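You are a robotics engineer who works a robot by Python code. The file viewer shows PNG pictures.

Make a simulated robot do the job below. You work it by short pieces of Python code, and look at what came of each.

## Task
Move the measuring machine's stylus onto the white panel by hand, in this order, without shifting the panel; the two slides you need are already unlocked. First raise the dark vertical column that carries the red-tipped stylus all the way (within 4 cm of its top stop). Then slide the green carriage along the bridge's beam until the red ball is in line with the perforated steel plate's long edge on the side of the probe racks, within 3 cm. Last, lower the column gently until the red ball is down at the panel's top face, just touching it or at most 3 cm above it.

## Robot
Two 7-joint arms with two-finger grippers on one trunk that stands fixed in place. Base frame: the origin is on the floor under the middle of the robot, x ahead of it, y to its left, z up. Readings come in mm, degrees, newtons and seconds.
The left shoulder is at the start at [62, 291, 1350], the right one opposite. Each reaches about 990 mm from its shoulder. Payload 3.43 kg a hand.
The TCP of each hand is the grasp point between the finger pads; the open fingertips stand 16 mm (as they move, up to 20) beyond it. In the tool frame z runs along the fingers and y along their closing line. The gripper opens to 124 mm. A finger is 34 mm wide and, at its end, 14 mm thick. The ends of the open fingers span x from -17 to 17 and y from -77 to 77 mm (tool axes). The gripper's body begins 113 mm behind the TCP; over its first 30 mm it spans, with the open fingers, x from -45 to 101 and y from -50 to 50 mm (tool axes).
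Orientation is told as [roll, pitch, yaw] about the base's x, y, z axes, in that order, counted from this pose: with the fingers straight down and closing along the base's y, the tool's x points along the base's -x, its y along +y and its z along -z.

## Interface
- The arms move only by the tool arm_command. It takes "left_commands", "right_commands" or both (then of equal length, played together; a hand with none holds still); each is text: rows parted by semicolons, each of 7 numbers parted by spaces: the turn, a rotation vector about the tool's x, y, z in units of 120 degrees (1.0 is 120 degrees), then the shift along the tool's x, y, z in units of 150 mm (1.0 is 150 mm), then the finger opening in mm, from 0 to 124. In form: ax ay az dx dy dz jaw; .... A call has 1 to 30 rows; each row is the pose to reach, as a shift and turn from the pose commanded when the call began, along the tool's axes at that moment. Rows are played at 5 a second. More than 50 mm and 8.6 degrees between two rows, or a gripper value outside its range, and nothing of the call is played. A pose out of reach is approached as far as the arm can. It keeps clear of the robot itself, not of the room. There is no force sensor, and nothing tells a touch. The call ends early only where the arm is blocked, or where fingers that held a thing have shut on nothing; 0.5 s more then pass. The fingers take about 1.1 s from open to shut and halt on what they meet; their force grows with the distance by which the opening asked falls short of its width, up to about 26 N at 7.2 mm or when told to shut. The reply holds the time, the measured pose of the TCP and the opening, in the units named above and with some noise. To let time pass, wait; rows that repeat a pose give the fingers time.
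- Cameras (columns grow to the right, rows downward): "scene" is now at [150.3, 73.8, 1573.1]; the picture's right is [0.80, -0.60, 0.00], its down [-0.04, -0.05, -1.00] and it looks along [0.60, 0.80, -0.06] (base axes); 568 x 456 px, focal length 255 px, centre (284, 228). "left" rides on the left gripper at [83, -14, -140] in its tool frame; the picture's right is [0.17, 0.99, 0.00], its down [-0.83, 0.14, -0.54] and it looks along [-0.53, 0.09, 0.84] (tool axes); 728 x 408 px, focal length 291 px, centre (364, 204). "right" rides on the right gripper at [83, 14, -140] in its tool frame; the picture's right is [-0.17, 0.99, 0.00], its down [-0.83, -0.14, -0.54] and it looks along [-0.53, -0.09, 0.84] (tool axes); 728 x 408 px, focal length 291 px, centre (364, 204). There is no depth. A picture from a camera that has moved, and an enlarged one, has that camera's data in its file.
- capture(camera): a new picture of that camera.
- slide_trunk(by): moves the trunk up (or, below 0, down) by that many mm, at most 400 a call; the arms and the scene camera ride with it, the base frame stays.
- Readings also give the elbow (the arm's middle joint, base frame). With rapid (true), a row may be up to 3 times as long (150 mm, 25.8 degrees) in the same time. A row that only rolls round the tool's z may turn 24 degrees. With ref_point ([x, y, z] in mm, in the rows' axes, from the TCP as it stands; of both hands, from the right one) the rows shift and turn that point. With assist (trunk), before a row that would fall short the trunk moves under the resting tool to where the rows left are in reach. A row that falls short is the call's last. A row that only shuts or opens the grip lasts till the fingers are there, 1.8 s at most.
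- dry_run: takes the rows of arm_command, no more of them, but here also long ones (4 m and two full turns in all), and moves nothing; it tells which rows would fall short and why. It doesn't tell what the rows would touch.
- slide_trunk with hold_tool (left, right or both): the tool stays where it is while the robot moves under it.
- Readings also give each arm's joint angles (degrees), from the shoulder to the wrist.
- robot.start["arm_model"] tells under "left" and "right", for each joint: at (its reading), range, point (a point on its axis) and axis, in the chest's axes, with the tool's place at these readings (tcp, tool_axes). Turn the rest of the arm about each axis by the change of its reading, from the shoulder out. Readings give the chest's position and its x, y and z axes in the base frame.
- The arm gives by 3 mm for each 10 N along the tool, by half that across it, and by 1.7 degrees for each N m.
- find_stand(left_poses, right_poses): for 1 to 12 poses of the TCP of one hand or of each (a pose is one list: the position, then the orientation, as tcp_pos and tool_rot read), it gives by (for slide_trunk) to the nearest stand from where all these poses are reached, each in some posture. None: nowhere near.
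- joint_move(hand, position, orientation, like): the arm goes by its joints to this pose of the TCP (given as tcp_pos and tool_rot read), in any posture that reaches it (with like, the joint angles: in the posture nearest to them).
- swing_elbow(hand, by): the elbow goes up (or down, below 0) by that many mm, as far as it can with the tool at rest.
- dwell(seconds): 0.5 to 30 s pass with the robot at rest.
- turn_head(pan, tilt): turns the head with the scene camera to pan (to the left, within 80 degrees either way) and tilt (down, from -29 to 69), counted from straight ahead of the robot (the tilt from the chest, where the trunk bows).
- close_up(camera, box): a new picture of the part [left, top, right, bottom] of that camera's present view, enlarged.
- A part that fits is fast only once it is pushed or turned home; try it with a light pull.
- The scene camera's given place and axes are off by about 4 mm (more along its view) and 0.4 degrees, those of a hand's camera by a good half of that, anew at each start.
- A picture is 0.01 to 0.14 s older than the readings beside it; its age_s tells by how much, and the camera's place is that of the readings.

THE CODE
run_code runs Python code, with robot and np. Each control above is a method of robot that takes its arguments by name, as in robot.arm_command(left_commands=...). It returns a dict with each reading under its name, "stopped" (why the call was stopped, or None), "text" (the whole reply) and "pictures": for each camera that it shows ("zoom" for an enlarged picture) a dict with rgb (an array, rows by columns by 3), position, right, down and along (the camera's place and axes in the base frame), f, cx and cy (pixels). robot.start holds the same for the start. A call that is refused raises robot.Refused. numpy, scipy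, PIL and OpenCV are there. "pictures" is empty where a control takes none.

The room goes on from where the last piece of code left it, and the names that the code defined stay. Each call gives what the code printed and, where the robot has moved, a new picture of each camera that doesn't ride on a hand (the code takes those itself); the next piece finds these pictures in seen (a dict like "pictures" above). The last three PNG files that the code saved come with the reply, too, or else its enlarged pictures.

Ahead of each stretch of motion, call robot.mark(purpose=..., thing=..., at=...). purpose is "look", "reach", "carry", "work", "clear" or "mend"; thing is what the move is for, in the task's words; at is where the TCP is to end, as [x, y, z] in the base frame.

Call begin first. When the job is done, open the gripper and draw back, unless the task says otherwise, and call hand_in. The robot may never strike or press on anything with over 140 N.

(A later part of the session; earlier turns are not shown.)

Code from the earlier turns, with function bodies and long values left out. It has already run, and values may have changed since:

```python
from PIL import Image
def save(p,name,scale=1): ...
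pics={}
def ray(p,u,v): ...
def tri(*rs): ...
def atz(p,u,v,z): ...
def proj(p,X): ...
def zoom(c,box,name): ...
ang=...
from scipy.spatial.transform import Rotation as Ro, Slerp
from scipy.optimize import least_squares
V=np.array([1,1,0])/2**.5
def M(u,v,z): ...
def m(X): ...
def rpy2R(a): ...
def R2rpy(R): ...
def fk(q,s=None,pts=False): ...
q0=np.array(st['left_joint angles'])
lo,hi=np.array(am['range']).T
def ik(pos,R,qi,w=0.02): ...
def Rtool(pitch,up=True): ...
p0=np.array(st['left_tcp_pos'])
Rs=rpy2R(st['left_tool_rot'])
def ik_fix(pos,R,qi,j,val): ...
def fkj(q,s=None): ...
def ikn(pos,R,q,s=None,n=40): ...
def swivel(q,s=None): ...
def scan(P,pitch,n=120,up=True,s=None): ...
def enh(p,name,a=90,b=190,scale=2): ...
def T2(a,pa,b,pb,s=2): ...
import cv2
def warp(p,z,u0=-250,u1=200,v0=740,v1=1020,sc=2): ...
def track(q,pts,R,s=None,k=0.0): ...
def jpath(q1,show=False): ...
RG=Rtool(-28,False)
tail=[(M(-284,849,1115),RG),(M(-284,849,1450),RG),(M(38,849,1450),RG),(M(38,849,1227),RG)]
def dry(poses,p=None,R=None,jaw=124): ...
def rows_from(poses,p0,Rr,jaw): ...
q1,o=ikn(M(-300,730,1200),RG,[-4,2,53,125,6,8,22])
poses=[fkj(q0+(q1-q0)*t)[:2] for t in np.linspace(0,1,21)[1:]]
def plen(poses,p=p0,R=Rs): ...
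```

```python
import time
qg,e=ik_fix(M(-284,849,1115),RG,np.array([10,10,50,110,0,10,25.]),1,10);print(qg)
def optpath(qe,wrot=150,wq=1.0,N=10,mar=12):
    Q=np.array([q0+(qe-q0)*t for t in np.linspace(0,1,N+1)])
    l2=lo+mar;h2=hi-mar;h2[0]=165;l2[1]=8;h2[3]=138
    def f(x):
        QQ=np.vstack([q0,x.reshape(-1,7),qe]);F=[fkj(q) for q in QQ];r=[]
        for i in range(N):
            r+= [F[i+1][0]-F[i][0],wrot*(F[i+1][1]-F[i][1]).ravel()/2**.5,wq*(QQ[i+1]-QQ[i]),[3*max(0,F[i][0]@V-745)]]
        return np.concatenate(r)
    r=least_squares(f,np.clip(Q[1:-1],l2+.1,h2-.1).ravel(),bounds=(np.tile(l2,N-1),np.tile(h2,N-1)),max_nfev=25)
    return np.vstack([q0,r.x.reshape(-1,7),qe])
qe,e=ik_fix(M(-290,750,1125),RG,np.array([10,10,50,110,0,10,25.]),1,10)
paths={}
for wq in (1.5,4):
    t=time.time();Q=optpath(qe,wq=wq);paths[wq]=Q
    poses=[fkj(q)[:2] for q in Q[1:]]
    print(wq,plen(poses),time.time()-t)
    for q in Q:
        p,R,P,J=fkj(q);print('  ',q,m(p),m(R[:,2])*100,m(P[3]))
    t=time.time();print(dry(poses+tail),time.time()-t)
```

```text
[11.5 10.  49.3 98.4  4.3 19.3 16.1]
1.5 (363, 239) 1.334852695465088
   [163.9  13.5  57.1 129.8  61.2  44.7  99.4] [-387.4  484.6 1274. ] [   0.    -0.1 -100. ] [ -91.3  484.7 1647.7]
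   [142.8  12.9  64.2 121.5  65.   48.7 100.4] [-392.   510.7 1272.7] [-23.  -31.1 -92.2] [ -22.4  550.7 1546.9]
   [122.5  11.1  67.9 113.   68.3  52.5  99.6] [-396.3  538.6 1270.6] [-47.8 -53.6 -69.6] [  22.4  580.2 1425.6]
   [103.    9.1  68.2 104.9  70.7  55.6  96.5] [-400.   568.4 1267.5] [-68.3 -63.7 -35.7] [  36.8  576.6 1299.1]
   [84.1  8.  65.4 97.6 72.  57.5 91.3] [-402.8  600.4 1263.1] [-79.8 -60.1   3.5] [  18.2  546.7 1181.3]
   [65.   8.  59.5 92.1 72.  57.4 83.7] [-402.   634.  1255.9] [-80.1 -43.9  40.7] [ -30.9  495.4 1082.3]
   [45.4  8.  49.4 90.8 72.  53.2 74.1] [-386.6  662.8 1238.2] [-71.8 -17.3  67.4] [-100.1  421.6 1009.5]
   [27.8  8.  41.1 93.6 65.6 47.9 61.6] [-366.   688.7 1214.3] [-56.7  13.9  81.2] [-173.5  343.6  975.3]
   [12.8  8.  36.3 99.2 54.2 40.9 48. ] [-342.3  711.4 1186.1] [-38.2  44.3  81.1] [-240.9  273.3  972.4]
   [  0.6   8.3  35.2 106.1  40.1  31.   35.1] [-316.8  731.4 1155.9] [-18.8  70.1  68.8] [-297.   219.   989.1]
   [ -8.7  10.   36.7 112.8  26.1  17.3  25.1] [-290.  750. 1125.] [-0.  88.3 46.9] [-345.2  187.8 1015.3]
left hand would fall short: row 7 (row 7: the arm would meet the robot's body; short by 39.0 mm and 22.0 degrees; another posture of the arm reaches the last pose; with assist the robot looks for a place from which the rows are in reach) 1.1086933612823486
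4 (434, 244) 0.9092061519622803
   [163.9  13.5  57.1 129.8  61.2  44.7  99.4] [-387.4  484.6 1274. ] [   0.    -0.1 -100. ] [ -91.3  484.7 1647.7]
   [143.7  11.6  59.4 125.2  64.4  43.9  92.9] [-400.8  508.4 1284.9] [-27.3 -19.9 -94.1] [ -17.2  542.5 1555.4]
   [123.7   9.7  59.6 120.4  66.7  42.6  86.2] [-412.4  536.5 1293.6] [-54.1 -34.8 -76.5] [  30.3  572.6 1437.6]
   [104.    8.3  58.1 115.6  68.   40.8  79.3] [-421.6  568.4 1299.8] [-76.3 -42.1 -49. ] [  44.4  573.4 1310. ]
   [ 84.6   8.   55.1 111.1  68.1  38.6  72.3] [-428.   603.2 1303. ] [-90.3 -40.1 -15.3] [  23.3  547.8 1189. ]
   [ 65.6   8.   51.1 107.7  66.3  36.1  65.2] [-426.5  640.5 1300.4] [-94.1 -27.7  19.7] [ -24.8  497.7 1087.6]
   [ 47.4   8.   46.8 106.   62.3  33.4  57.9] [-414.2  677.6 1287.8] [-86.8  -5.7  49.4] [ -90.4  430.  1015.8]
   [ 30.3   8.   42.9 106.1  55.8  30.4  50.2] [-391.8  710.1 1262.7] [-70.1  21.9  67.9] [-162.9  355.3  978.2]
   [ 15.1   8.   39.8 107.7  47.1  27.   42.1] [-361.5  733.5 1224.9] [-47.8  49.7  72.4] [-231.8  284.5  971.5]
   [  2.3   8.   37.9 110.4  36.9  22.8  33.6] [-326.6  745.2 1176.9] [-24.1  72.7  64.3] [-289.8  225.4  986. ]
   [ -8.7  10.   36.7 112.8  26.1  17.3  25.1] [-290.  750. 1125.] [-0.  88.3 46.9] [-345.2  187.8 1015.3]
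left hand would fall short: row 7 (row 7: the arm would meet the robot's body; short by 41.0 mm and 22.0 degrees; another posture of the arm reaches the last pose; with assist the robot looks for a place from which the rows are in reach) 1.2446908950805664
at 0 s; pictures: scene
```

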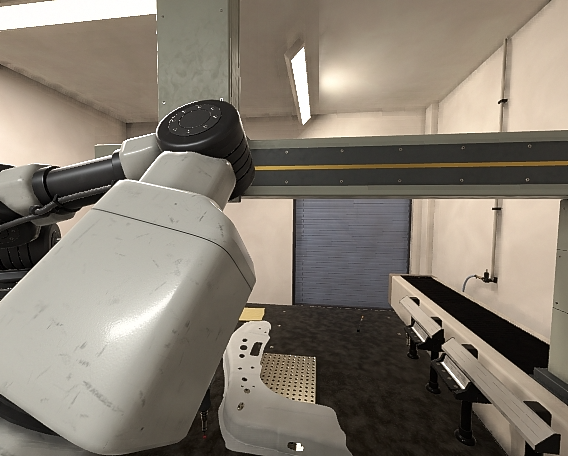

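```python
from scipy.interpolate import CubicSpline
def optpath(qe,wrot=150,wq=1.0,N=10,q2min=8,q5max=72,q6max=100):
    Q=np.array([q0+(qe-q0)*t for t in np.linspace(0,1,N+1)])
    l2=lo+12;h2=hi-12;h2[0]=165;l2[1]=q2min;h2[3]=138;h2[4]=q5max;h2[5]=q6max
    def f(x):
        QQ=np.vstack([q0,x.reshape(-1,7),qe]);F=[fkj(q) for q in QQ];r=[]
        for i in range(N):
            r+= [F[i+1][0]-F[i][0],wrot*(F[i+1][1]-F[i][1]).ravel()/2**.5,wq*(QQ[i+1]-QQ[i]),[3*max(0,F[i][0]@V-745)]]
        return np.concatenate(r)
    r=least_squares(f,np.clip(Q[1:-1],l2+.1,h2-.1).ravel(),bounds=(np.tile(l2,N-1),np.tile(h2,N-1)),max_nfev=25)
    return np.vstack([q0,r.x.reshape(-1,7),qe])
def resample(Q,n=30):
    cs=CubicSpline(np.linspace(0,1,len(Q)),Q);ts=np.linspace(0,1,201);F=[fkj(cs(t))[:2] for t in ts]
    d=[max(np.linalg.norm(b[0]-a[0])/50,np.degrees(Ro.from_matrix(a[1].T@b[1]).magnitude())/8.6) for a,b in zip(F[:-1],F[1:])]
    s=np.r_[0,np.cumsum(d)];tt=np.interp(np.linspace(0,s[-1],n+1)[1:],s,ts)
    return [fkj(cs(t))[:2] for t in tt],s[-1]
cands={}
for q2 in (15,22,30):
  qe,e=ik_fix(M(-290,750,1125),RG,np.array([10,10,50,110,0,10,25.]),1,min(q2,18))
  for q5,q6 in ((72,100),(55,100),(72,30)):
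    for wq in (1.5,4):
        Q=optpath(qe,wq=wq,q2min=q2,q5max=q5,q6max=q6);poses,n=resample(Q);cands[q2,q5,q6,wq]=(Q,poses)
        print(q2,q5,q6,wq,plen(poses),round(n,1),dry(poses)[:150])
```

```text
15 72 100 1.5 (407, 238) 27.7 every row is in reach
15 72 100 4 (483, 242) 28.2 left hand would fall short: row 25, 26, 27, 28, 29, 30 (row 25: the arm would meet the robot's body; short by 18.0 mm and 7.0 degrees; another posture
15 55 100 1.5 (402, 239) 27.8 every row is in reach
15 55 100 4 (559, 240) 27.9 left hand would fall short: row 26, 27, 28, 29, 30 (row 26: the arm would meet the robot's body; short by 14.0 mm and 4.0 degrees; another posture of 
15 72 30 1.5 (527, 248) 28.8 left hand would fall short: row 25, 26, 27, 28, 29, 30 (row 25: the arm would meet the robot's body; short by 22.0 mm and 8.0 degrees; another posture
15 72 30 4 (497, 251) 29.2 left hand would fall short: row 21, 22, 23, 24, 25, 26, 27, 28, 29, 30 (row 21: the arm would meet the robot's body; short by 14.0 mm and 7.0 degrees;
22 72 100 1.5 (462, 239) 27.8 every row is in reach
22 72 100 4 (580, 241) 28.0 left hand would fall short: row 26, 27, 28, 29, 30 (row 26: the arm would meet the robot's body; short by 7.0 mm and 2.0 degrees; another posture of t
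22 55 100 1.5 (443, 244) 28.4 every row is in reach
22 55 100 4 (671, 239) 27.8 every row is in reach
22 72 30 1.5 (663, 246) 28.6 left hand would fall short: row 27, 28, 29, 30 (row 27: the arm would meet the robot's body; short by 30.0 mm and 9.0 degrees; another posture of the 
22 72 30 4 (595, 248) 28.8 left hand would fall short: row 26, 27, 28, 29, 30 (row 26: the arm would meet the robot's body; short by 12.0 mm and 4.0 degrees; another posture of 
30 72 100 1.5 (538, 246) 28.6 every row is in reach
30 72 100 4 (729, 242) 28.2 every row is in reach
30 55 100 1.5 (518, 257) 29.9 every row is in reach
30 55 100 4 (821, 244) 28.3 every row is in reach
30 72 30 1.5 (768, 244) 28.8 every row is in reach
30 72 30 4 (746, 246) 29.2 every row is in reach
at 0 s; pictures: scene
```

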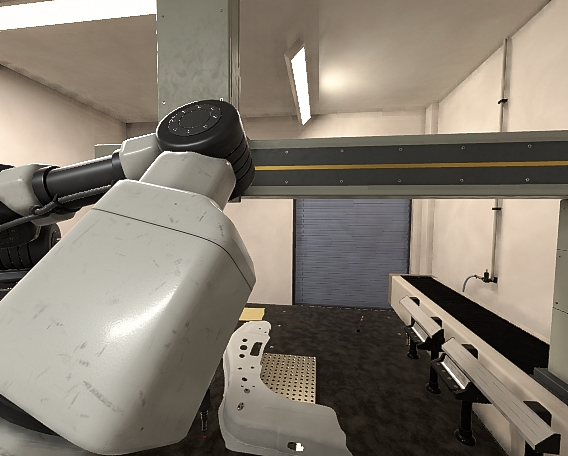

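```python
hull=np.array([[x,y,20] for x in(-17,17) for y in(-77,77)]+[[x,y,z] for x in(-45,110) for y in(-50,50) for z in(-113,-170)])
for key in [(15,55,100,1.5),(22,55,100,1.5),(22,72,100,1.5)]:
    Q,poses=cands[key]
    H=np.array([[m(p+R@h) for h in hull] for p,R in poses]).reshape(-1,3)
    rv=np.array([[float(x) for x in row.split()[:3]] for row in rows_from(poses,p0,Rs,124).split(';')])*120
    print(key,H.min(0),H.max(0),'rv step',np.linalg.norm(np.diff(rv,axis=0),axis=1).max())
    print(dry(poses[1::2]+tail))
for p,R in cands[(22,55,100,1.5)][1][2::3]:print(m(p),m(R[:,2])*100)
```

```text
(15, 55, 100, 1.5) [-507.   394.4  948.1] [-213.   839.6 1478.9] rv step 8.790754534168281
every row is in reach
(22, 55, 100, 1.5) [-533.5  391.8  948.1] [-213.   842.9 1468.5] rv step 12.166521152737138
every row is in reach
(22, 72, 100, 1.5) [-532.5  398.9  948.1] [-213.   839.8 1485. ] rv step 8.665850079478648
every row is in reach
[-421.3  503.  1260.9] [ -3.5 -40.  -91.6]
[-431.   531.4 1264.6] [-24.1 -68.4 -68.9]
[-434.8  559.2 1269.1] [-42.5 -83.7 -34.4]
[-438.7  591.3 1272.5] [-52.  -85.1   6.7]
[-438.7  625.7 1273.4] [-50.3 -72.5  47.1]
[-432.7  662.7 1269.8] [-37.5 -48.1  79.2]
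[-416.8  699.3 1256.8] [-17.4 -15.5  97.3]
[-382.9  729.5 1225.2] [-0.5 23.1 97.3]
[-336.8  743.5 1176.1] [ 3.3 61.  79.1]
[-290.  750. 1125.] [-0.  88.3 46.9]
at 0 s; pictures: scene
```

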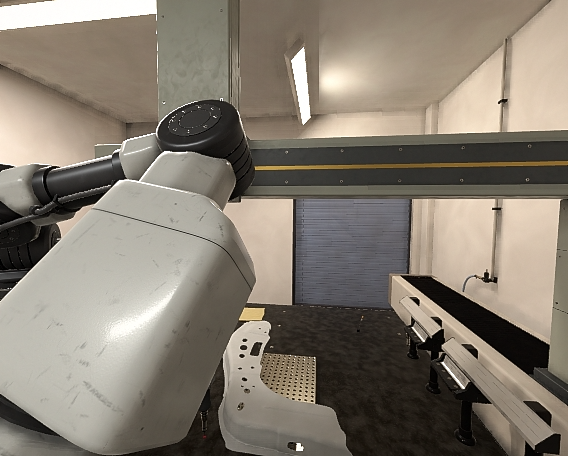

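```python
def optpath(qe,wrot=150,wq=1.0,N=10,q2min=8,q5max=72,q6max=100,vmax=775):
    Q=np.array([q0+(qe-q0)*t for t in np.linspace(0,1,N+1)])
    l2=lo+12;h2=hi-12;h2[0]=165;l2[1]=q2min;h2[3]=138;h2[4]=q5max;h2[5]=q6max
    def f(x):
        QQ=np.vstack([q0,x.reshape(-1,7),qe]);F=[fkj(q) for q in QQ];r=[]
        for i in range(N):
            r+= [F[i+1][0]-F[i][0],wrot*(F[i+1][1]-F[i][1]).ravel()/2**.5,wq*(QQ[i+1]-QQ[i]),3*np.maximum(0,(F[i][0]+hull@F[i][1].T)@V-vmax)]
        return np.concatenate(r)
    r=least_squares(f,np.clip(Q[1:-1],l2+.1,h2-.1).ravel(),bounds=(np.tile(l2,N-1),np.tile(h2,N-1)),max_nfev=40)
    return np.vstack([q0,r.x.reshape(-1,7),qe])
cands={}
for q2 in (15,22,28):
  qe,e=ik_fix(M(-290,745,1125),RG,np.array([10,10,50,110,0,10,25.]),1,min(q2,18))
  for q5 in (72,60):
    for wq in (1,2):
        Q=optpath(qe,wq=wq,q2min=q2,q5max=q5);poses,n=resample(Q);cands[q2,q5,wq]=(Q,poses)
        H=np.array([[m(p+R@h) for h in hull] for p,R in poses]).reshape(-1,3)
        rv=np.array([[float(x) for x in row.split()[:3]] for row in rows_from(poses,p0,Rs,124).split(';')])*120
        print(q2,q5,wq,plen(poses),round(n,1),H.min(0),H.max(0),round(np.linalg.norm(np.diff(rv,axis=0),axis=1).max(),1),dry(poses)[:110],'|',dry(poses[1::2]+tail)[:60])
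```

```text
15 72 1 (359, 239) 27.8 [-498.1  393.4  948.1] [-213.   777.6 1481.3] 8.8 every row is in reach | every row is in reach
15 72 2 (428, 238) 27.7 [-511.5  391.   948.1] [-213.   778.9 1498.8] 8.1 left hand would fall short: row 24, 25, 26, 27, 28, 29, 30 (row 24: the arm would meet the robot's body; short | left hand would fall short: row 12, 13, 14, 15, 16, 17, 18, 
15 60 1 (349, 242) 28.2 [-499.9  393.5  948.1] [-213.   777.1 1476.8] 10.5 every row is in reach | every row is in reach
15 60 2 (435, 239) 27.8 [-521.3  390.2  948.1] [-213.   777.9 1494.2] 8.3 every row is in reach | every row is in reach
22 72 1 (396, 244) 28.4 [-515.   396.2  948.1] [-213.   778.3 1480. ] 11.5 every row is in reach | every row is in reach
22 72 2 (501, 239) 27.8 [-542.1  391.8  948.1] [-213.   778.2 1501.1] 8.8 every row is in reach | every row is in reach
22 60 1 (397, 248) 28.9 [-523.7  392.2  948.1] [-213.   777.9 1471.3] 13.6 every row is in reach | every row is in reach
22 60 2 (499, 243) 28.2 [-544.6  388.3  948.1] [-213.   778.3 1487.2] 11.7 every row is in reach | every row is in reach
28 72 1 (452, 251) 29.2 [-541.7  394.8  948.1] [-213.   777.9 1472.6] 14.6 every row is in reach | every row is in reach
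28 72 2 (579, 243) 28.2 [-566.6  389.4  948.1] [-213.   778.8 1495.8] 12.8 every row is in reach | every row is in reach
28 60 1 (460, 257) 29.9 [-549.3  389.3  948.1] [-213.   778.1 1467. ] 16.6 every row is in reach | every row is in reach
28 60 2 (560, 251) 29.2 [-564.2  385.6  948.1] [-213.   779.1 1476.5] 16.4 every row is in reach | every row is in reach
at 0 s; pictures: scene
```

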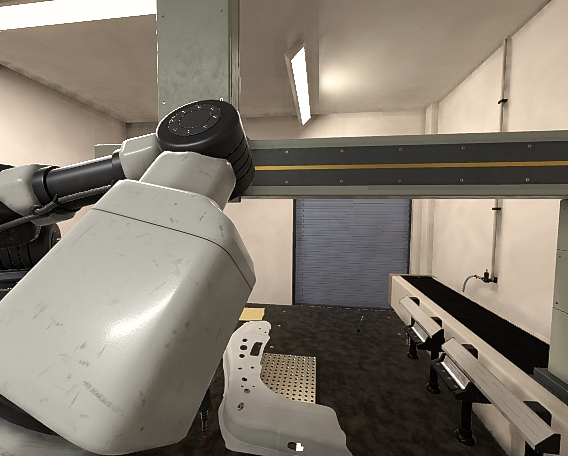

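```python
for key in [(22,72,1),(15,60,2)]:
    poses=cands[key][1]
    robot.mark(purpose='reach',thing='dark vertical column',at=[float(x) for x in poses[-1][0]])
    try:
        r=robot.arm_command(left_commands=rows_from(poses,p0,Rs,124))
    except robot.Refused as e:
        print(key,'refused',e);continue
    cur=r;cp,cR=poses[-1];print(key,r['stopped'],r['text']);print(m(r['left_tcp_pos']),m(r['left_elbow']))
    for c in ['scene','left']:
        p=robot.capture(camera=c)['pictures'][c];pics[c+'1']=p;save(p,c+'1.png',2)
    break
```

```text
(22, 72, 1) None t: 6.7
left_tcp_pos: [322.5, 732.5, 1123.6]
left_tool_rot: [179.8, -61.9, -134.6]
left_finger_gap: 124.1
left_joint angles: [-16.8, 23.4, 21.9, 111.6, 49.9, 13.6, 32.3]
left_elbow: [-136.6, 455.2, 1060.9]
right_tcp_pos: [438.6, -291.3, 1323.9]
right_tool_rot: [0.1, 0.0, 0.0]
right_finger_gap: 123.7
right_joint angles: [0.1, 146.7, 49.1, 114.6, -72.2, 49.3, 158.7]
right_elbow: [209.7, -482.9, 1650.6]
left joints allow a turn about the tool's z of: [210.0, -140.0]
trunk travel left (down, up): [-501.0, 90.0]
chest position: [43.1, 0.4, 1357.6]
chest axes: [[0.9235, 0.0, -0.3836], [0.0, 1.0, -0.0001], [0.3836, 0.0001, 0.9235]]
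head pan, tilt: [53.0, 3.4]
[-289.9  746.  1123.6] [-418.5  225.3 1060.9]
at 7 s; pictures: scene, scene1.png, left1.png
```

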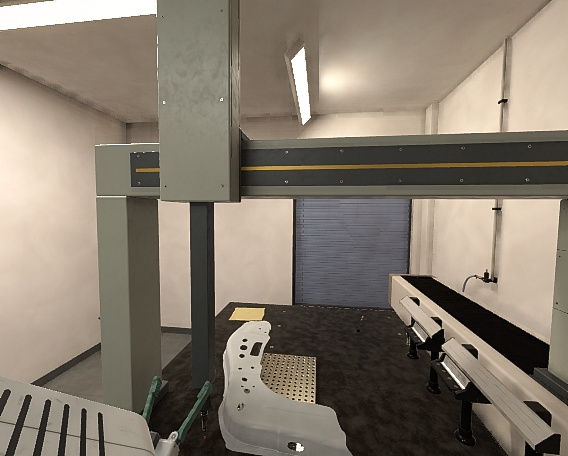

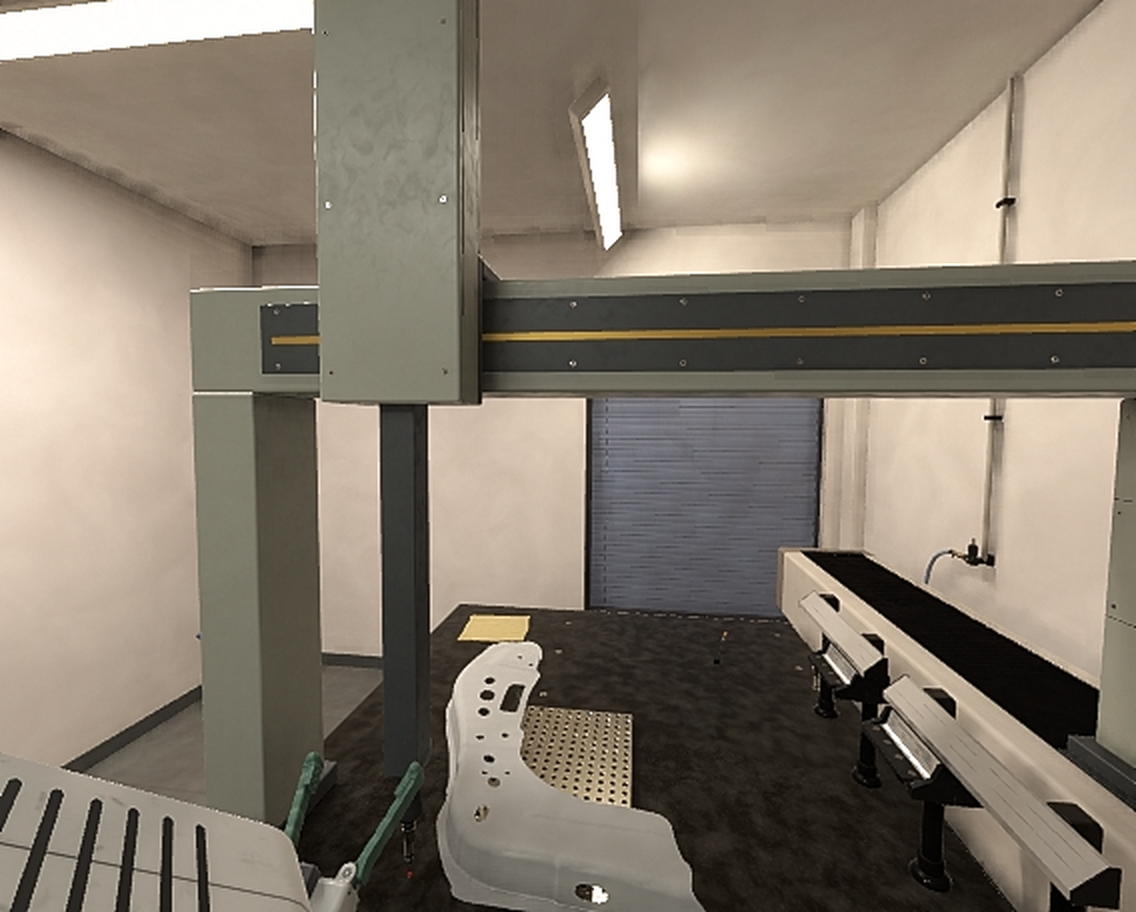

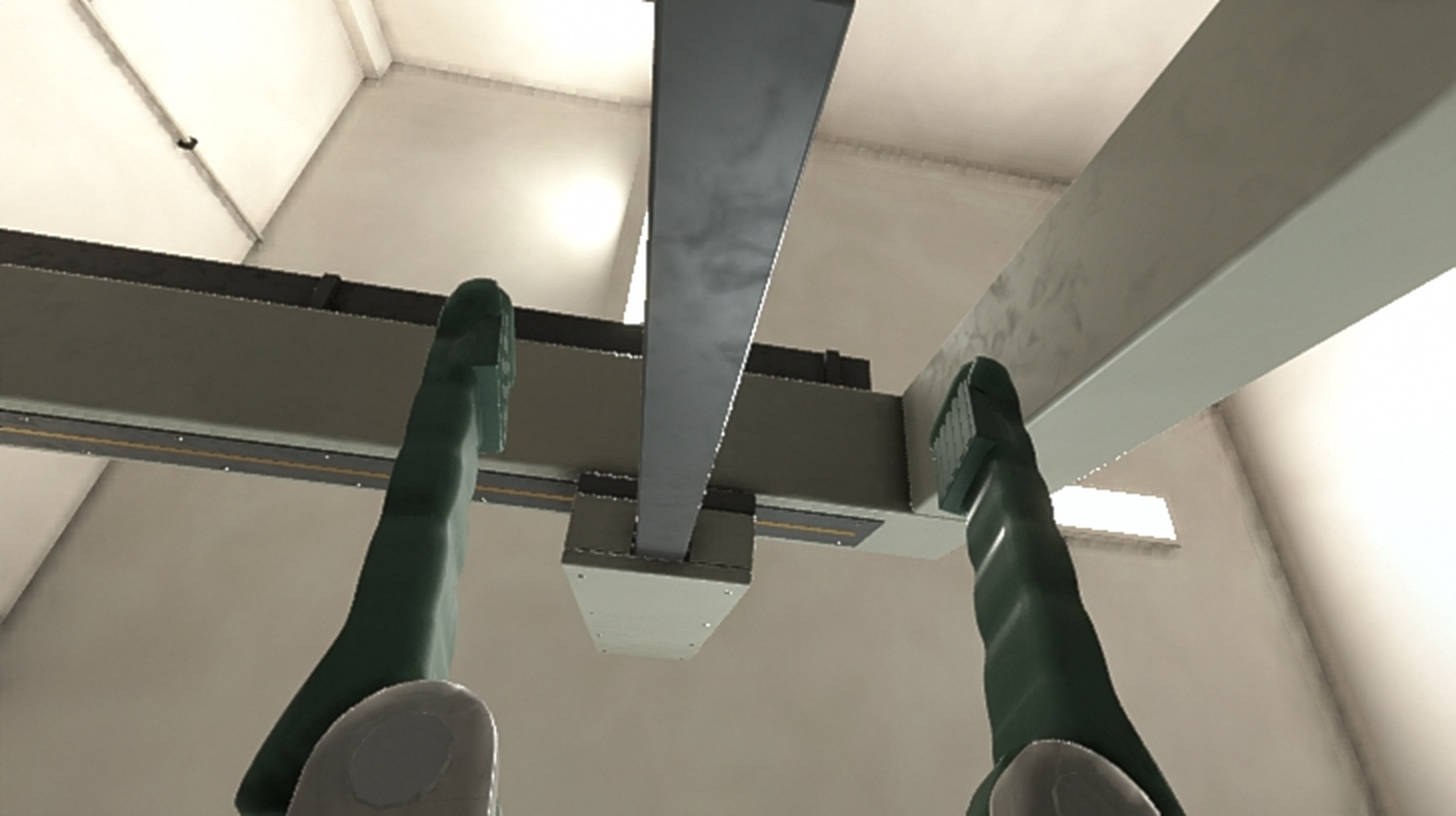

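```python
def atv(p,u,v,vv):
    o,d=ray(p,u,v);return m(o+d*(vv-o@V)/(d@V))
l1=pics['left1'];s1=pics['scene1']
print('cam',m(l1['position']))
for uv in [(657,2),(853,3),(648,250),(779,250),(637,553),(687,560)]:print(uv,atv(l1,uv[0]/2,uv[1]/2,824))
print('carriage front corners',T2('scene1',(321,401),'left1',(751,584)),T2('scene1',(461,403),'left1',(563,563)))
print('col top',T2('scene1',(381,405),'left1',(687,560)),T2('scene1',(413,405),'left1',(637,553)))
print('col bottom',T2('scene1',(386,774),'left1',(853,3)))
print('beam dir',ang(atz(l1,0,265/2,1620)-atz(l1,900/2,396/2,1620)),ang(atz(l1,0,426/2,1700)-atz(l1,855/2,533/2,1700)))
zoom('scene',[160,365,260,445],'c1')
zoom('left',[300,0,450,80],'c2')
zoom('left',[260,215,400,335],'c3')
```

```text
cam [-277.2  661.   985.4]
(657, 2) [-258.2  824.  1067.6]
(853, 3) [-307.3  824.  1058.8]
(648, 250) [-258.2  824.  1156.9]
(779, 250) [-307.9  824.  1145.8]
(637, 553) [-258.   824.  1604.5]
(687, 560) [-311.6  824.  1609.7]
carriage front corners (array([-380.7,  806.7, 1607.6]), 1.5) (array([-182.2,  806.2, 1604.2]), 2.9)
col top (array([-306.8,  824.7, 1602.9]), 5.1) (array([-256.3,  824.3, 1602.4]), 2.0)
col bottom (array([-309.7,  833.8, 1063.5]), 0.6)
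beam dir -44.91 -44.8
c1 (456, 568, 3) 1448.1 704.3 -777.4
c2 (408, 728, 3) 1413.4 310.6 990.1
c3 (408, 728, 3) 990.2 479.6 -37.4
at 7 s; pictures: c1.png, c2.png, c3.png
```

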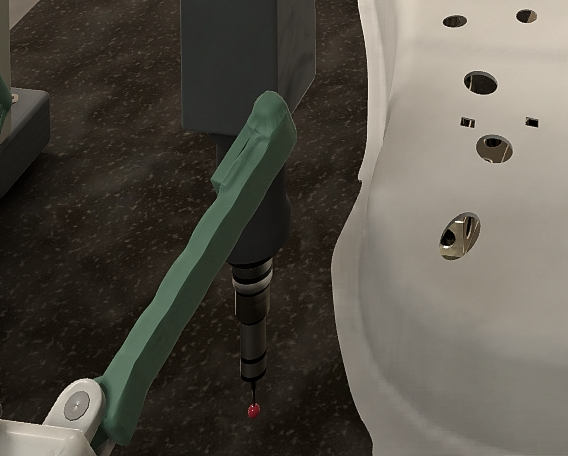

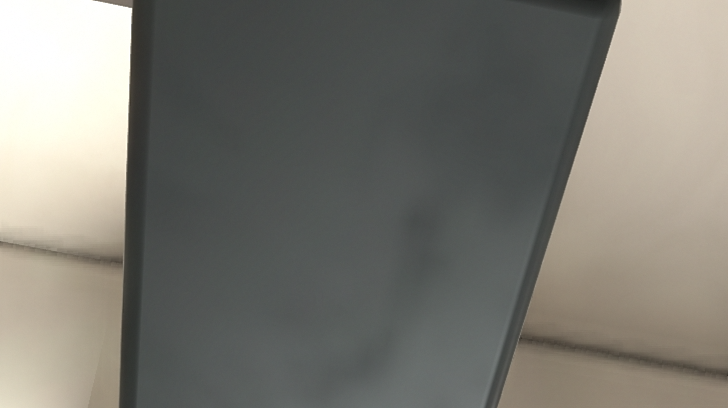

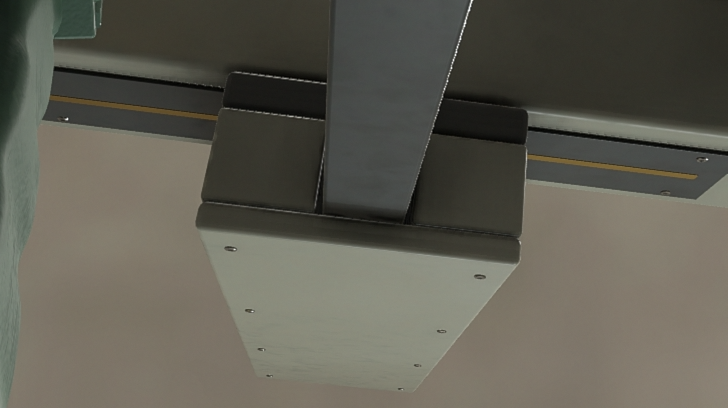

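```python
def go(pts,jaw,R=None):
    global cp,cR,cur
    poses=[(M(*p),cR if R is None else R[i]) for i,p in enumerate(pts)]
    r=robot.arm_command(left_commands=rows_from(poses,cp,cR,jaw));cur=r
    cp,cR=poses[-1]
    print('stopped',r['stopped'],'t',r['t'],'cmd',m(cp),'meas',m(r['left_tcp_pos']),'rot',r['left_tool_rot'],'gap',r['left_finger_gap'],'q',r['left_joint angles'])
    return r
def line(a,b,n,ease=True):
    t=np.linspace(0,1,n+1)[1:]
    if ease:t=.5*t+.5*(3*t**2-2*t**3)
    return [np.array(a,float)+(np.array(b,float)-np.array(a,float))*x for x in t]
def snap(tag,cams=('scene','left')):
    for c in cams:
        p=robot.capture(camera=c)['pictures'][c];pics[c+tag]=p;save(p,c+tag+'.png',2)
G=(-283,850,1106)
print(dry([(M(*G),RG),(M(-283,850,1560),RG),(M(38,850,1560),RG),(M(38,850,1218),RG)],cp,cR))
robot.mark(purpose='reach',thing='dark vertical column',at=[float(x) for x in M(*G)])
pts=line(m(cp),G,5)
r=go(pts+[G],[118,108,98,90,85,0])
snap('2');zoom('scene',[160,350,260,445],'c4')
```

```text
left hand would fall short: row 3, 4 (row 3: joint 1, 5 at its end (1 is at the shoulder); short by 81.0 mm and 1.0 degrees; another posture of the arm reaches the last pose; with assist the robot looks for a place from which the rows are in reach)
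stopped None t 9.2 cmd [-283.  850. 1106.] meas [-282.4  850.9 1103.5] rot [180.0, -61.9, -135.2] gap 52.3 q [-2.2, 30.3, 20.8, 93.6, 45.7, 13.9, 36.9]
c4 (456, 568, 3) 1223.7 639.2 -585.6
at 9 s; pictures: scene, scene2.png, left2.png, c4.png
```

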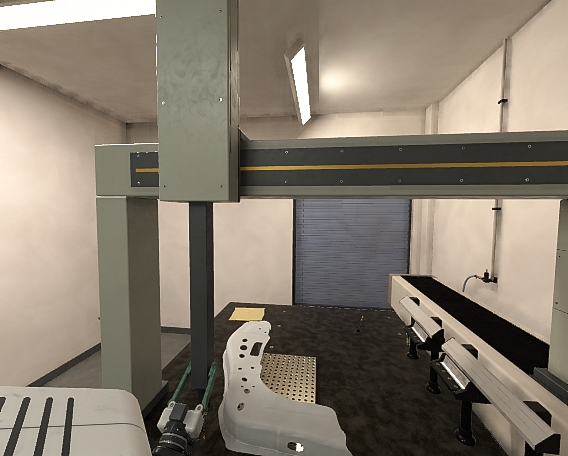

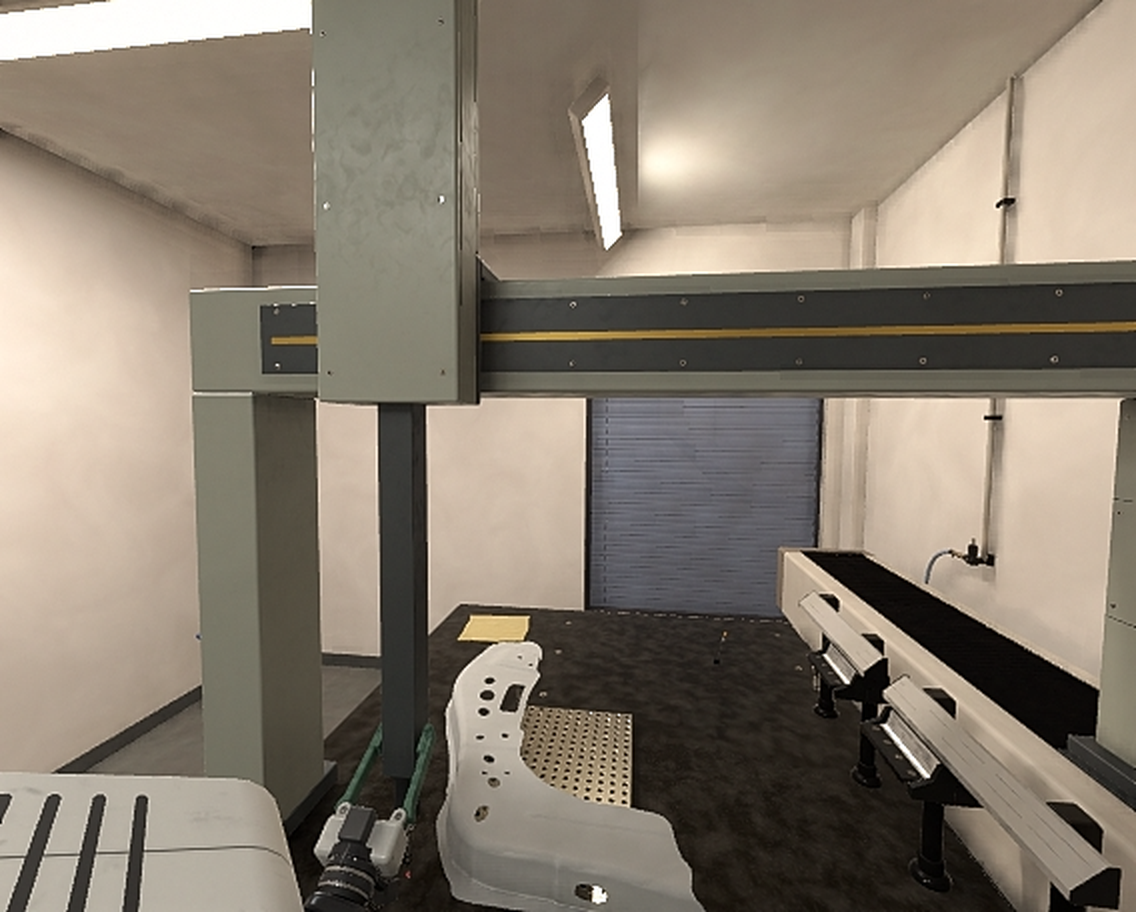

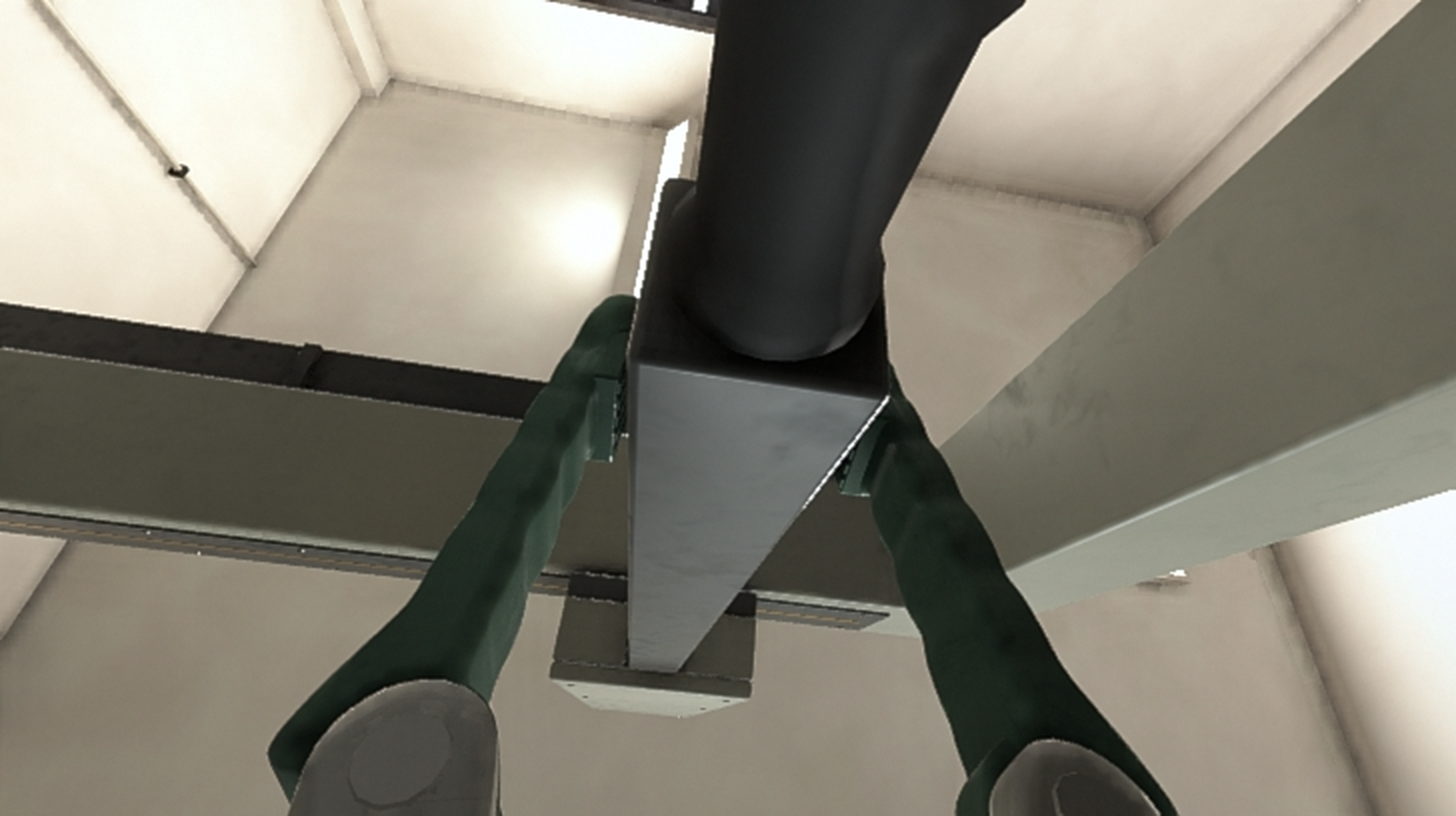

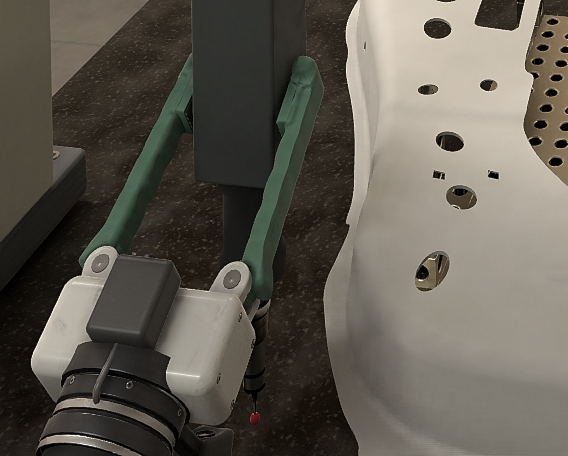

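```python
def edge(p):
    g=cv2.GaussianBlur(p['rgb'].astype(np.float32).mean(2),(0,0),1.0);out=[]
    for c in (335,380,425):
        col=g[120:260,c-2:c+3].mean(1);d=np.diff(col);k=int(np.argmax(d));k=min(max(k,1),len(d)-2)
        k=k+.5*(d[k-1]-d[k+1])/(d[k-1]-2*d[k]+d[k+1]);out.append(120+k+1)
    return np.array(out)
def findball(p):
    x=p['rgb'].astype(int);mk=((x[...,0]>1.8*x[...,1])&(x[...,0]>1.5*x[...,2])&(x[...,0]>70)).astype(np.uint8)
    n,lab,stt,cen=cv2.connectedComponentsWithStats(mk)
    if n<2:return None
    k=1+np.argmax(stt[1:,4]);return stt[k,0]+stt[k,2]/2,stt[k,1]+stt[k,3]/2
print('edge',edge(pics['left2']),'ball',atv(pics['c4'],*findball(pics['c4']),849.4),atv(pics['c1'],*findball(pics['c1']),849.4))
e0=edge(pics['left2'])
for z in (1400,1450,1500,1530):
    print(z,dry([(M(-283,850,z),RG),(M(38,850,z),RG),(M(38,850,1218),RG)],cp,cR,0)[:120])
robot.mark(purpose='work',thing='dark vertical column',at=[float(x) for x in M(-283,850,1276)])
r=go(line(G,(-283,850,1276),9),0)
snap('3');print(edge(pics['left3'])-e0)
```

```text
edge [184.1 190.9 197.7] ball [-286.8  849.4  898. ] [-284.6  849.4  897.5]
1400 every row is in reach
1450 every row is in reach
1500 every row is in reach
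1530 every row is in reach
stopped None t 11.5 cmd [-283.  850. 1276.] meas [-282.   851.1 1277. ] rot [180.1, -62.2, -135.1] gap 52.3 q [-11.5, 40.3, 34.0, 115.3, 41.0, -10.2, 33.7]
[-1. -1. -1.]
at 11 s; pictures: scene, scene3.png, left3.png
```

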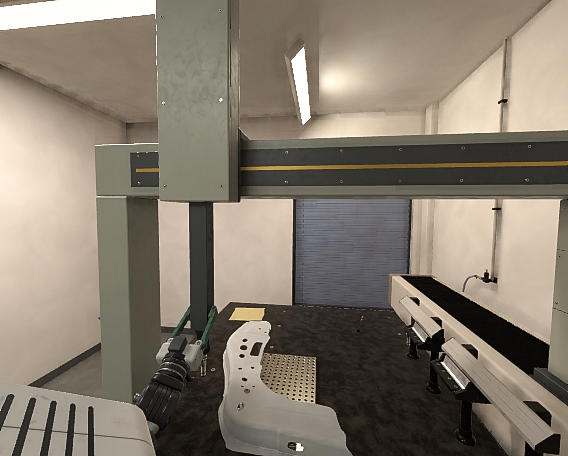

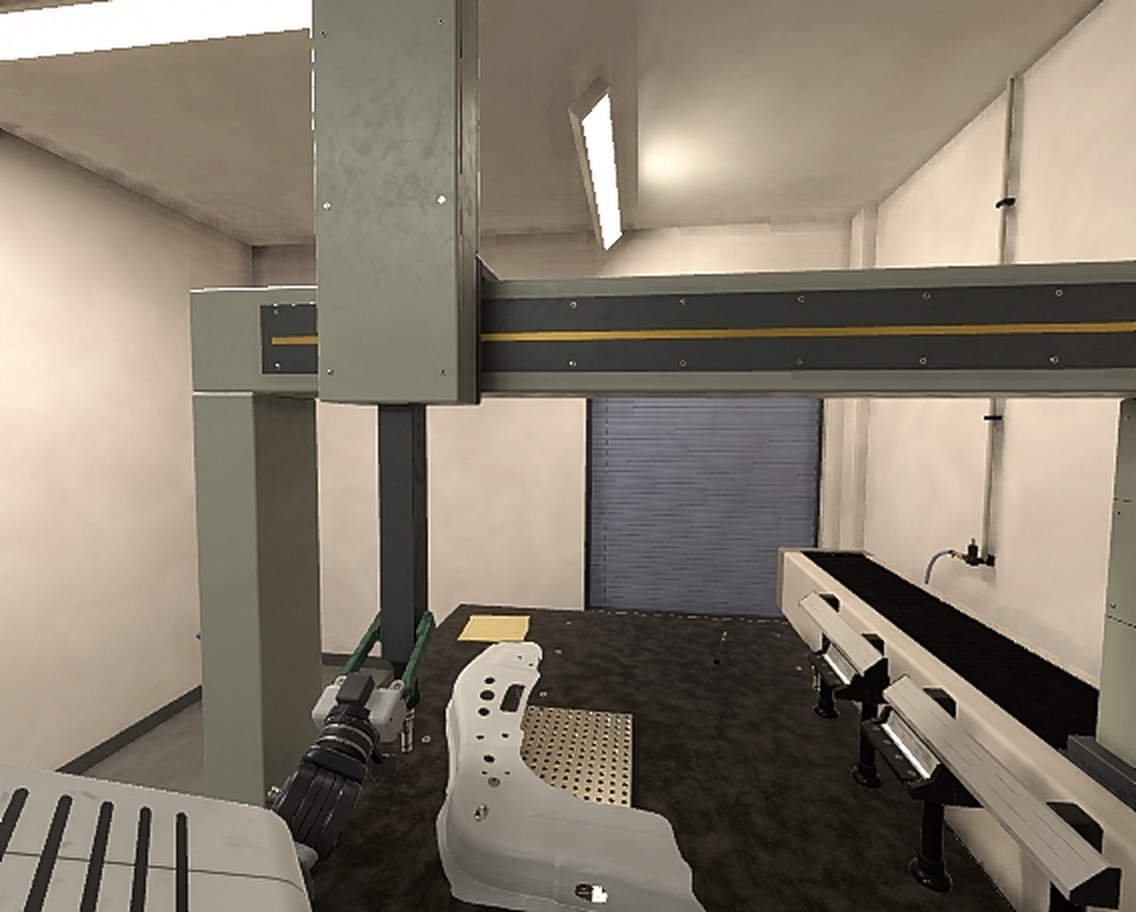

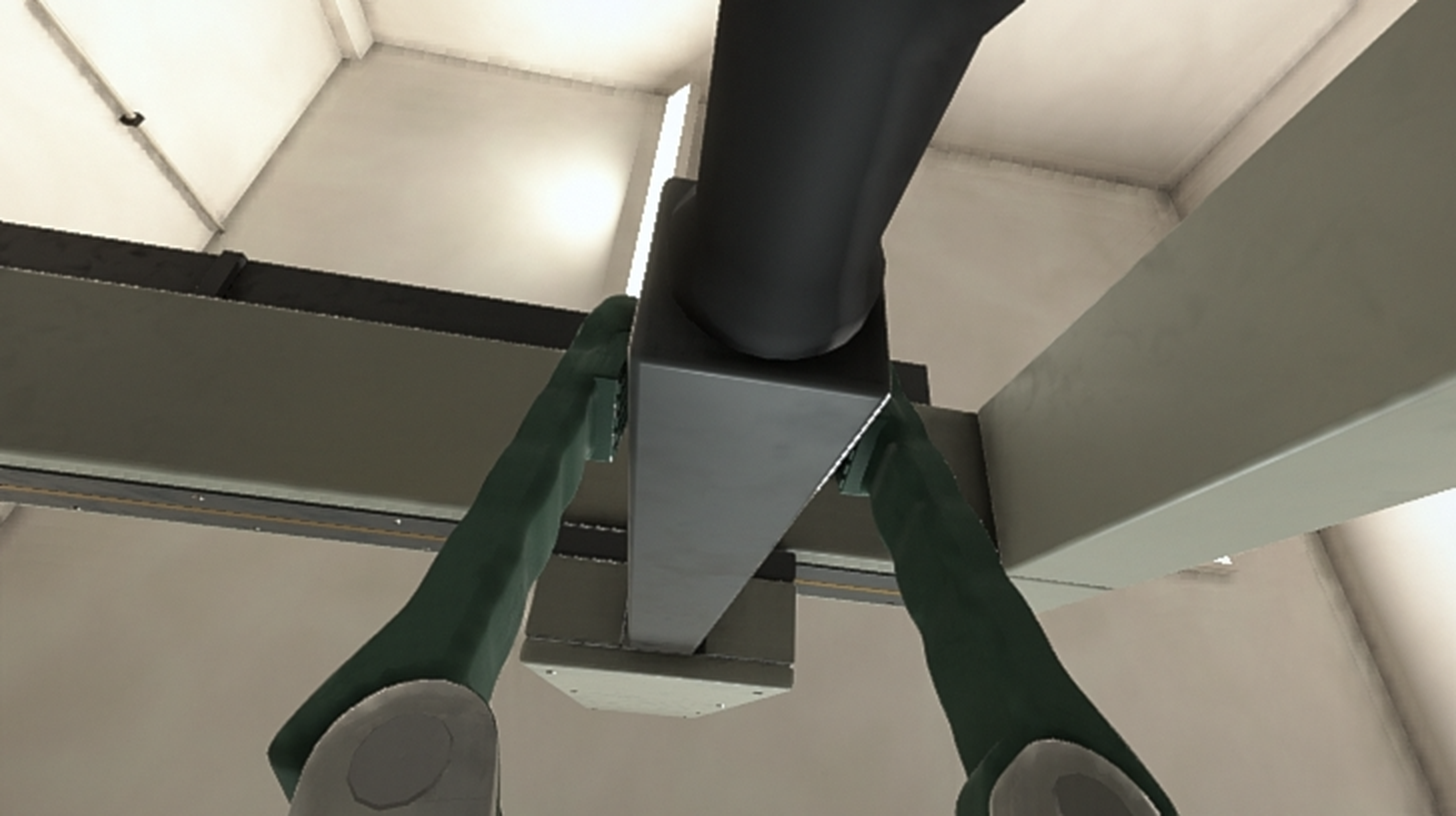

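```python
z=1276
while z<1540:
    z2=z+45
    robot.mark(purpose='work',thing='dark vertical column',at=[float(x) for x in M(-283,850,z2)])
    r=go(line((-283,850,z),(-283,850,z2),3,False),0);z=z2
    p=robot.capture(camera='left')['pictures']['left'];de=edge(p)-e0;print(de)
    if r['stopped'] or abs(np.median(de))>4 or z-r['left_tcp_pos'][2]>4.5:break
print(r['text'])
snap('4')
```

```text
stopped None t 12.4 cmd [-283.  850. 1321.] meas [-281.   851.1 1321.4] rot [180.1, -62.2, -135.1] gap 52.3 q [-12.6, 42.9, 39.2, 119.0, 38.1, -16.4, 34.2]
[-1.2 -1.3 -1.3]
stopped None t 13.3 cmd [-283.  850. 1366.] meas [-280.9  850.4 1367.7] rot [180.1, -62.1, -135.0] gap 52.3 q [-14.0, 46.1, 44.9, 121.7, 35.2, -22.6, 35.8]
[-0.9 -1.  -1. ]
stopped None t 14.3 cmd [-283.  850. 1411.] meas [-282.1  850.4 1410.3] rot [180.0, -62.0, -135.0] gap 52.3 q [-15.5, 49.3, 50.9, 123.3, 31.5, -28.1, 38.5]
[-0.9 -1.  -1. ]
stopped None t 15.3 cmd [-283.  850. 1456.] meas [-283.5  850.5 1455. ] rot [180.1, -61.9, -134.9] gap 52.3 q [-17.1, 52.8, 58.0, 124.1, 26.2, -33.4, 42.5]
[-0.6 -0.8 -0.8]
stopped None t 16.3 cmd [-283.  850. 1501.] meas [-283.1  851.4 1500.6] rot [179.9, -62.0, -135.0] gap 52.3 q [-16.7, 56.1, 65.1, 123.9, 18.1, -38.1, 47.2]
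[-0.9 -1.  -1. ]
stopped None t 17.2 cmd [-283.  850. 1546.] meas [-281.4  850.8 1545.3] rot [180.0, -62.0, -135.0] gap 52.3 q [-16.9, 60.1, 72.2, 123.0, 9.4, -42.1, 52.8]
[-1.  -1.1 -1.2]
t: 17.2
left_tcp_pos: [402.6, 800.6, 1545.3]
left_tool_rot: [180.0, -62.0, -135.0]
left_finger_gap: 52.3
left_joint angles: [-16.9, 60.1, 72.2, 123.0, 9.4, -42.1, 52.8]
left_elbow: [-36.6, 639.7, 1213.3]
right_tcp_pos: [439.9, -290.8, 1324.8]
right_tool_rot: [0.1, 0.0, 0.0]
right_finger_gap: 123.7
right_joint angles: [0.1, 146.7, 49.1, 114.6, -72.1, 49.3, 158.8]
right_elbow: [211.6, -484.2, 1650.6]
left joints allow a turn about the tool's z of: [230.0, -130.0]
trunk travel left (down, up): [-501.0, 90.0]
chest position: [44.3, 0.2, 1358.7]
chest axes: [[0.9235, -0.0002, -0.3835], [0.0, 1.0, -0.0004], [0.3835, 0.0004, 0.9235]]
head pan, tilt: [53.0, 3.4]
at 17 s; pictures: scene, scene4.png, left4.png
```

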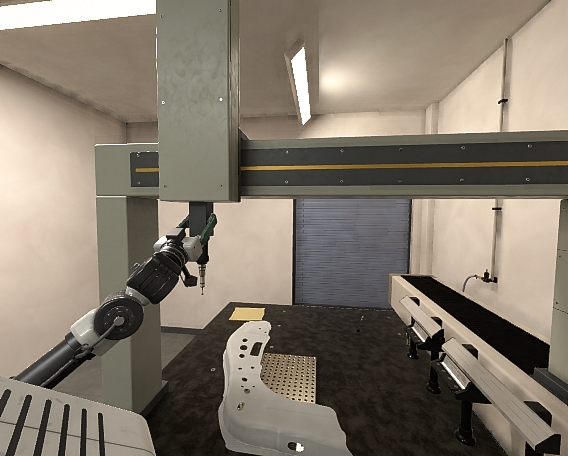

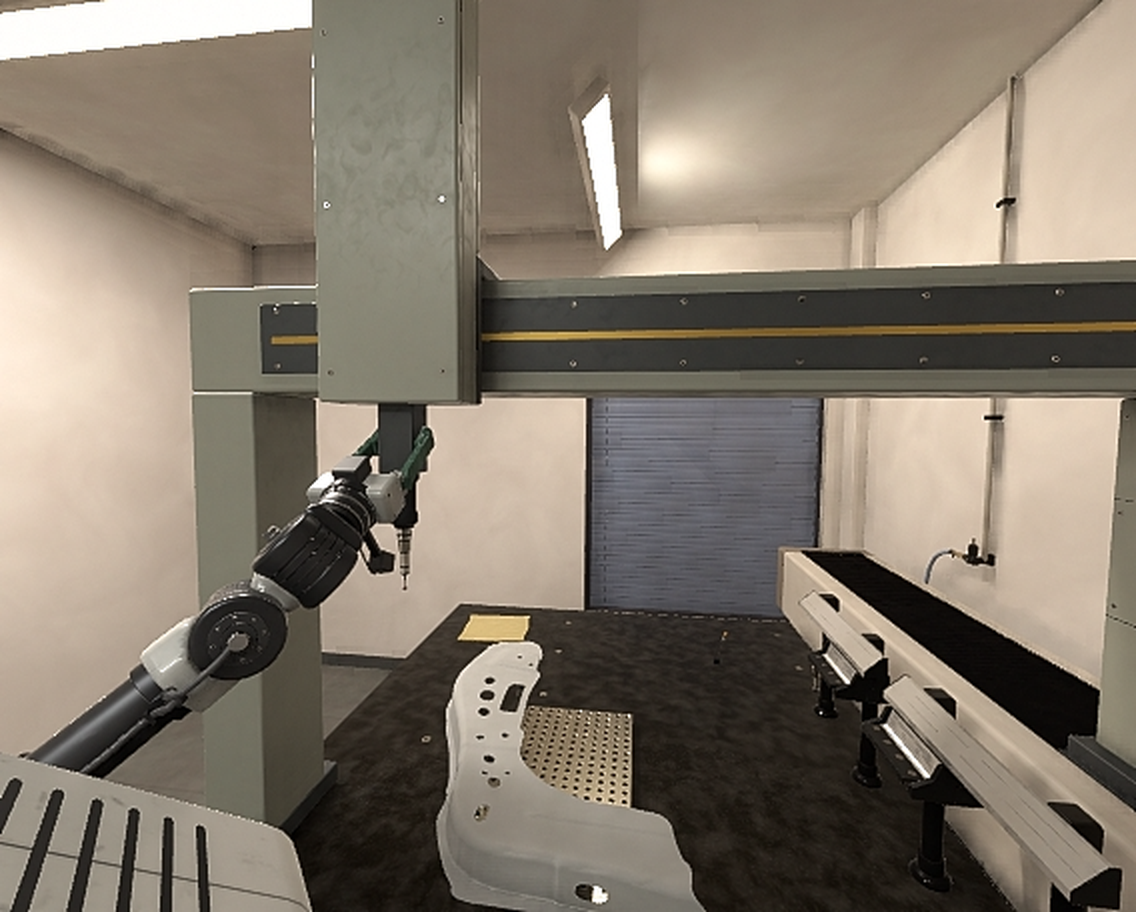

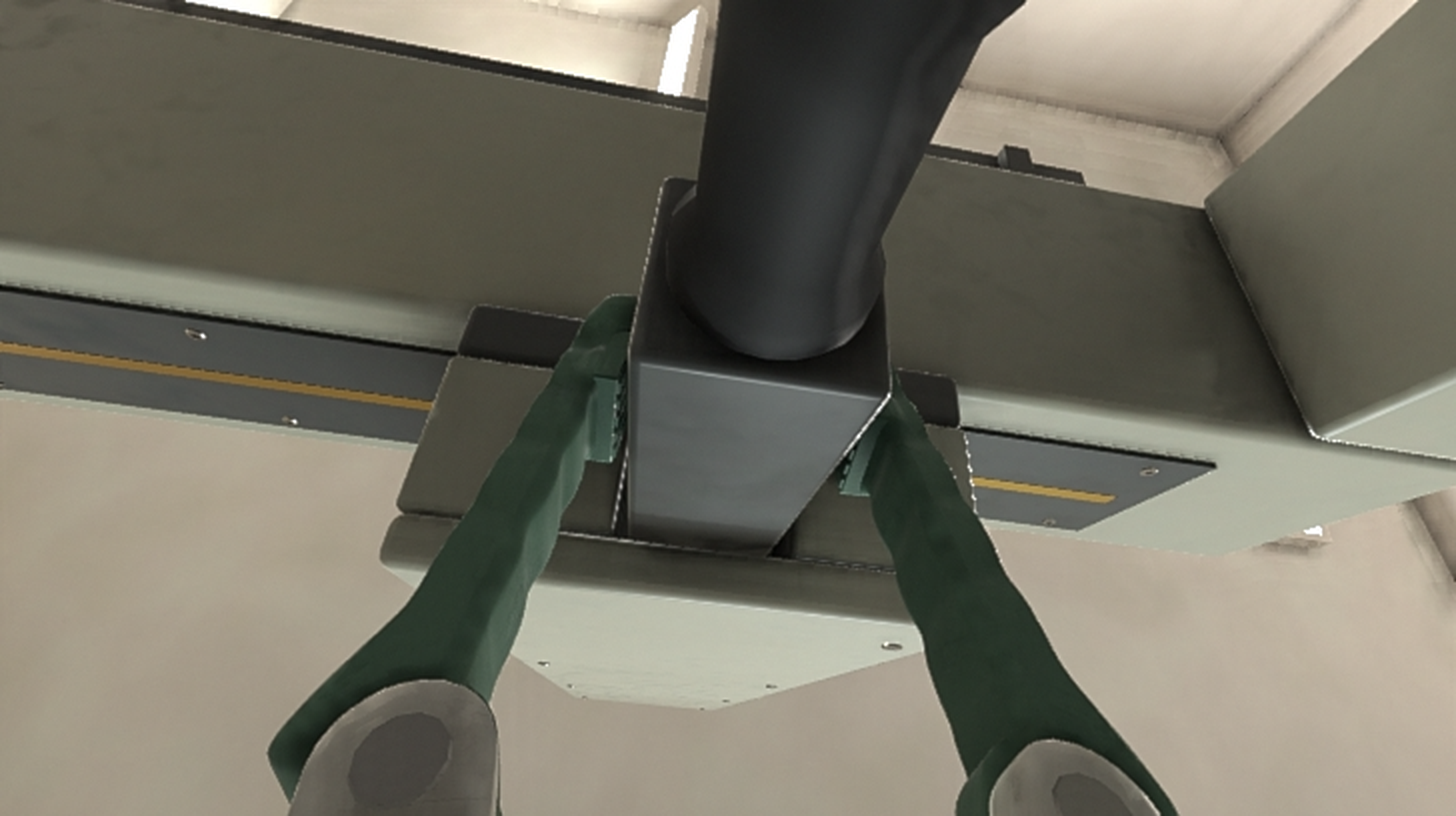

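```python
p=zoom('scene',[160,185,260,265],'t1')
for v in (50,100,150,200,250,300):print(v,atv(p,300,v,850))
zoom('right',[360,185,470,260],'lab');Image.fromarray(pics['lab']['rgb'][::-1,::-1]).save('lab.png')
p=zoom('scene',[150,195,270,305],'t2');print(atv(p,*findball(p),849.4))
print('tower top',atv(l1,602/2,651/2,806),atv(pics['left4'],712/2,709/2,806))
print(dry([(M(-283,850,1576),RG),(M(-200,850,1576),RG),(M(-120,850,1576),RG),(M(-40,850,1576),RG),(M(38,850,1576),RG),(M(38,850,1218),RG)],cp,cR,0))
```

```text
t1 (456, 568, 3) 1448.1 704.3 245.0
50 [-246.3  850.  1627.8]
100 [-246.8  850.  1603. ]
150 [-247.2  850.  1578.1]
200 [-247.6  850.  1553.1]
250 [-248.1  850.  1528. ]
300 [-248.5  850.  1502.7]
lab (408, 728, 3) 1584.3 86.6 103.4
t2 (456, 568, 3) 1056.9 590.8 136.8
[-283.   849.4 1337.1]
tower top [-192.1  806.  2370.4] [-393.3  806.  2454.4]
every row is in reach
at 17 s; pictures: scene, t1.png, lab.png, t2.png
```

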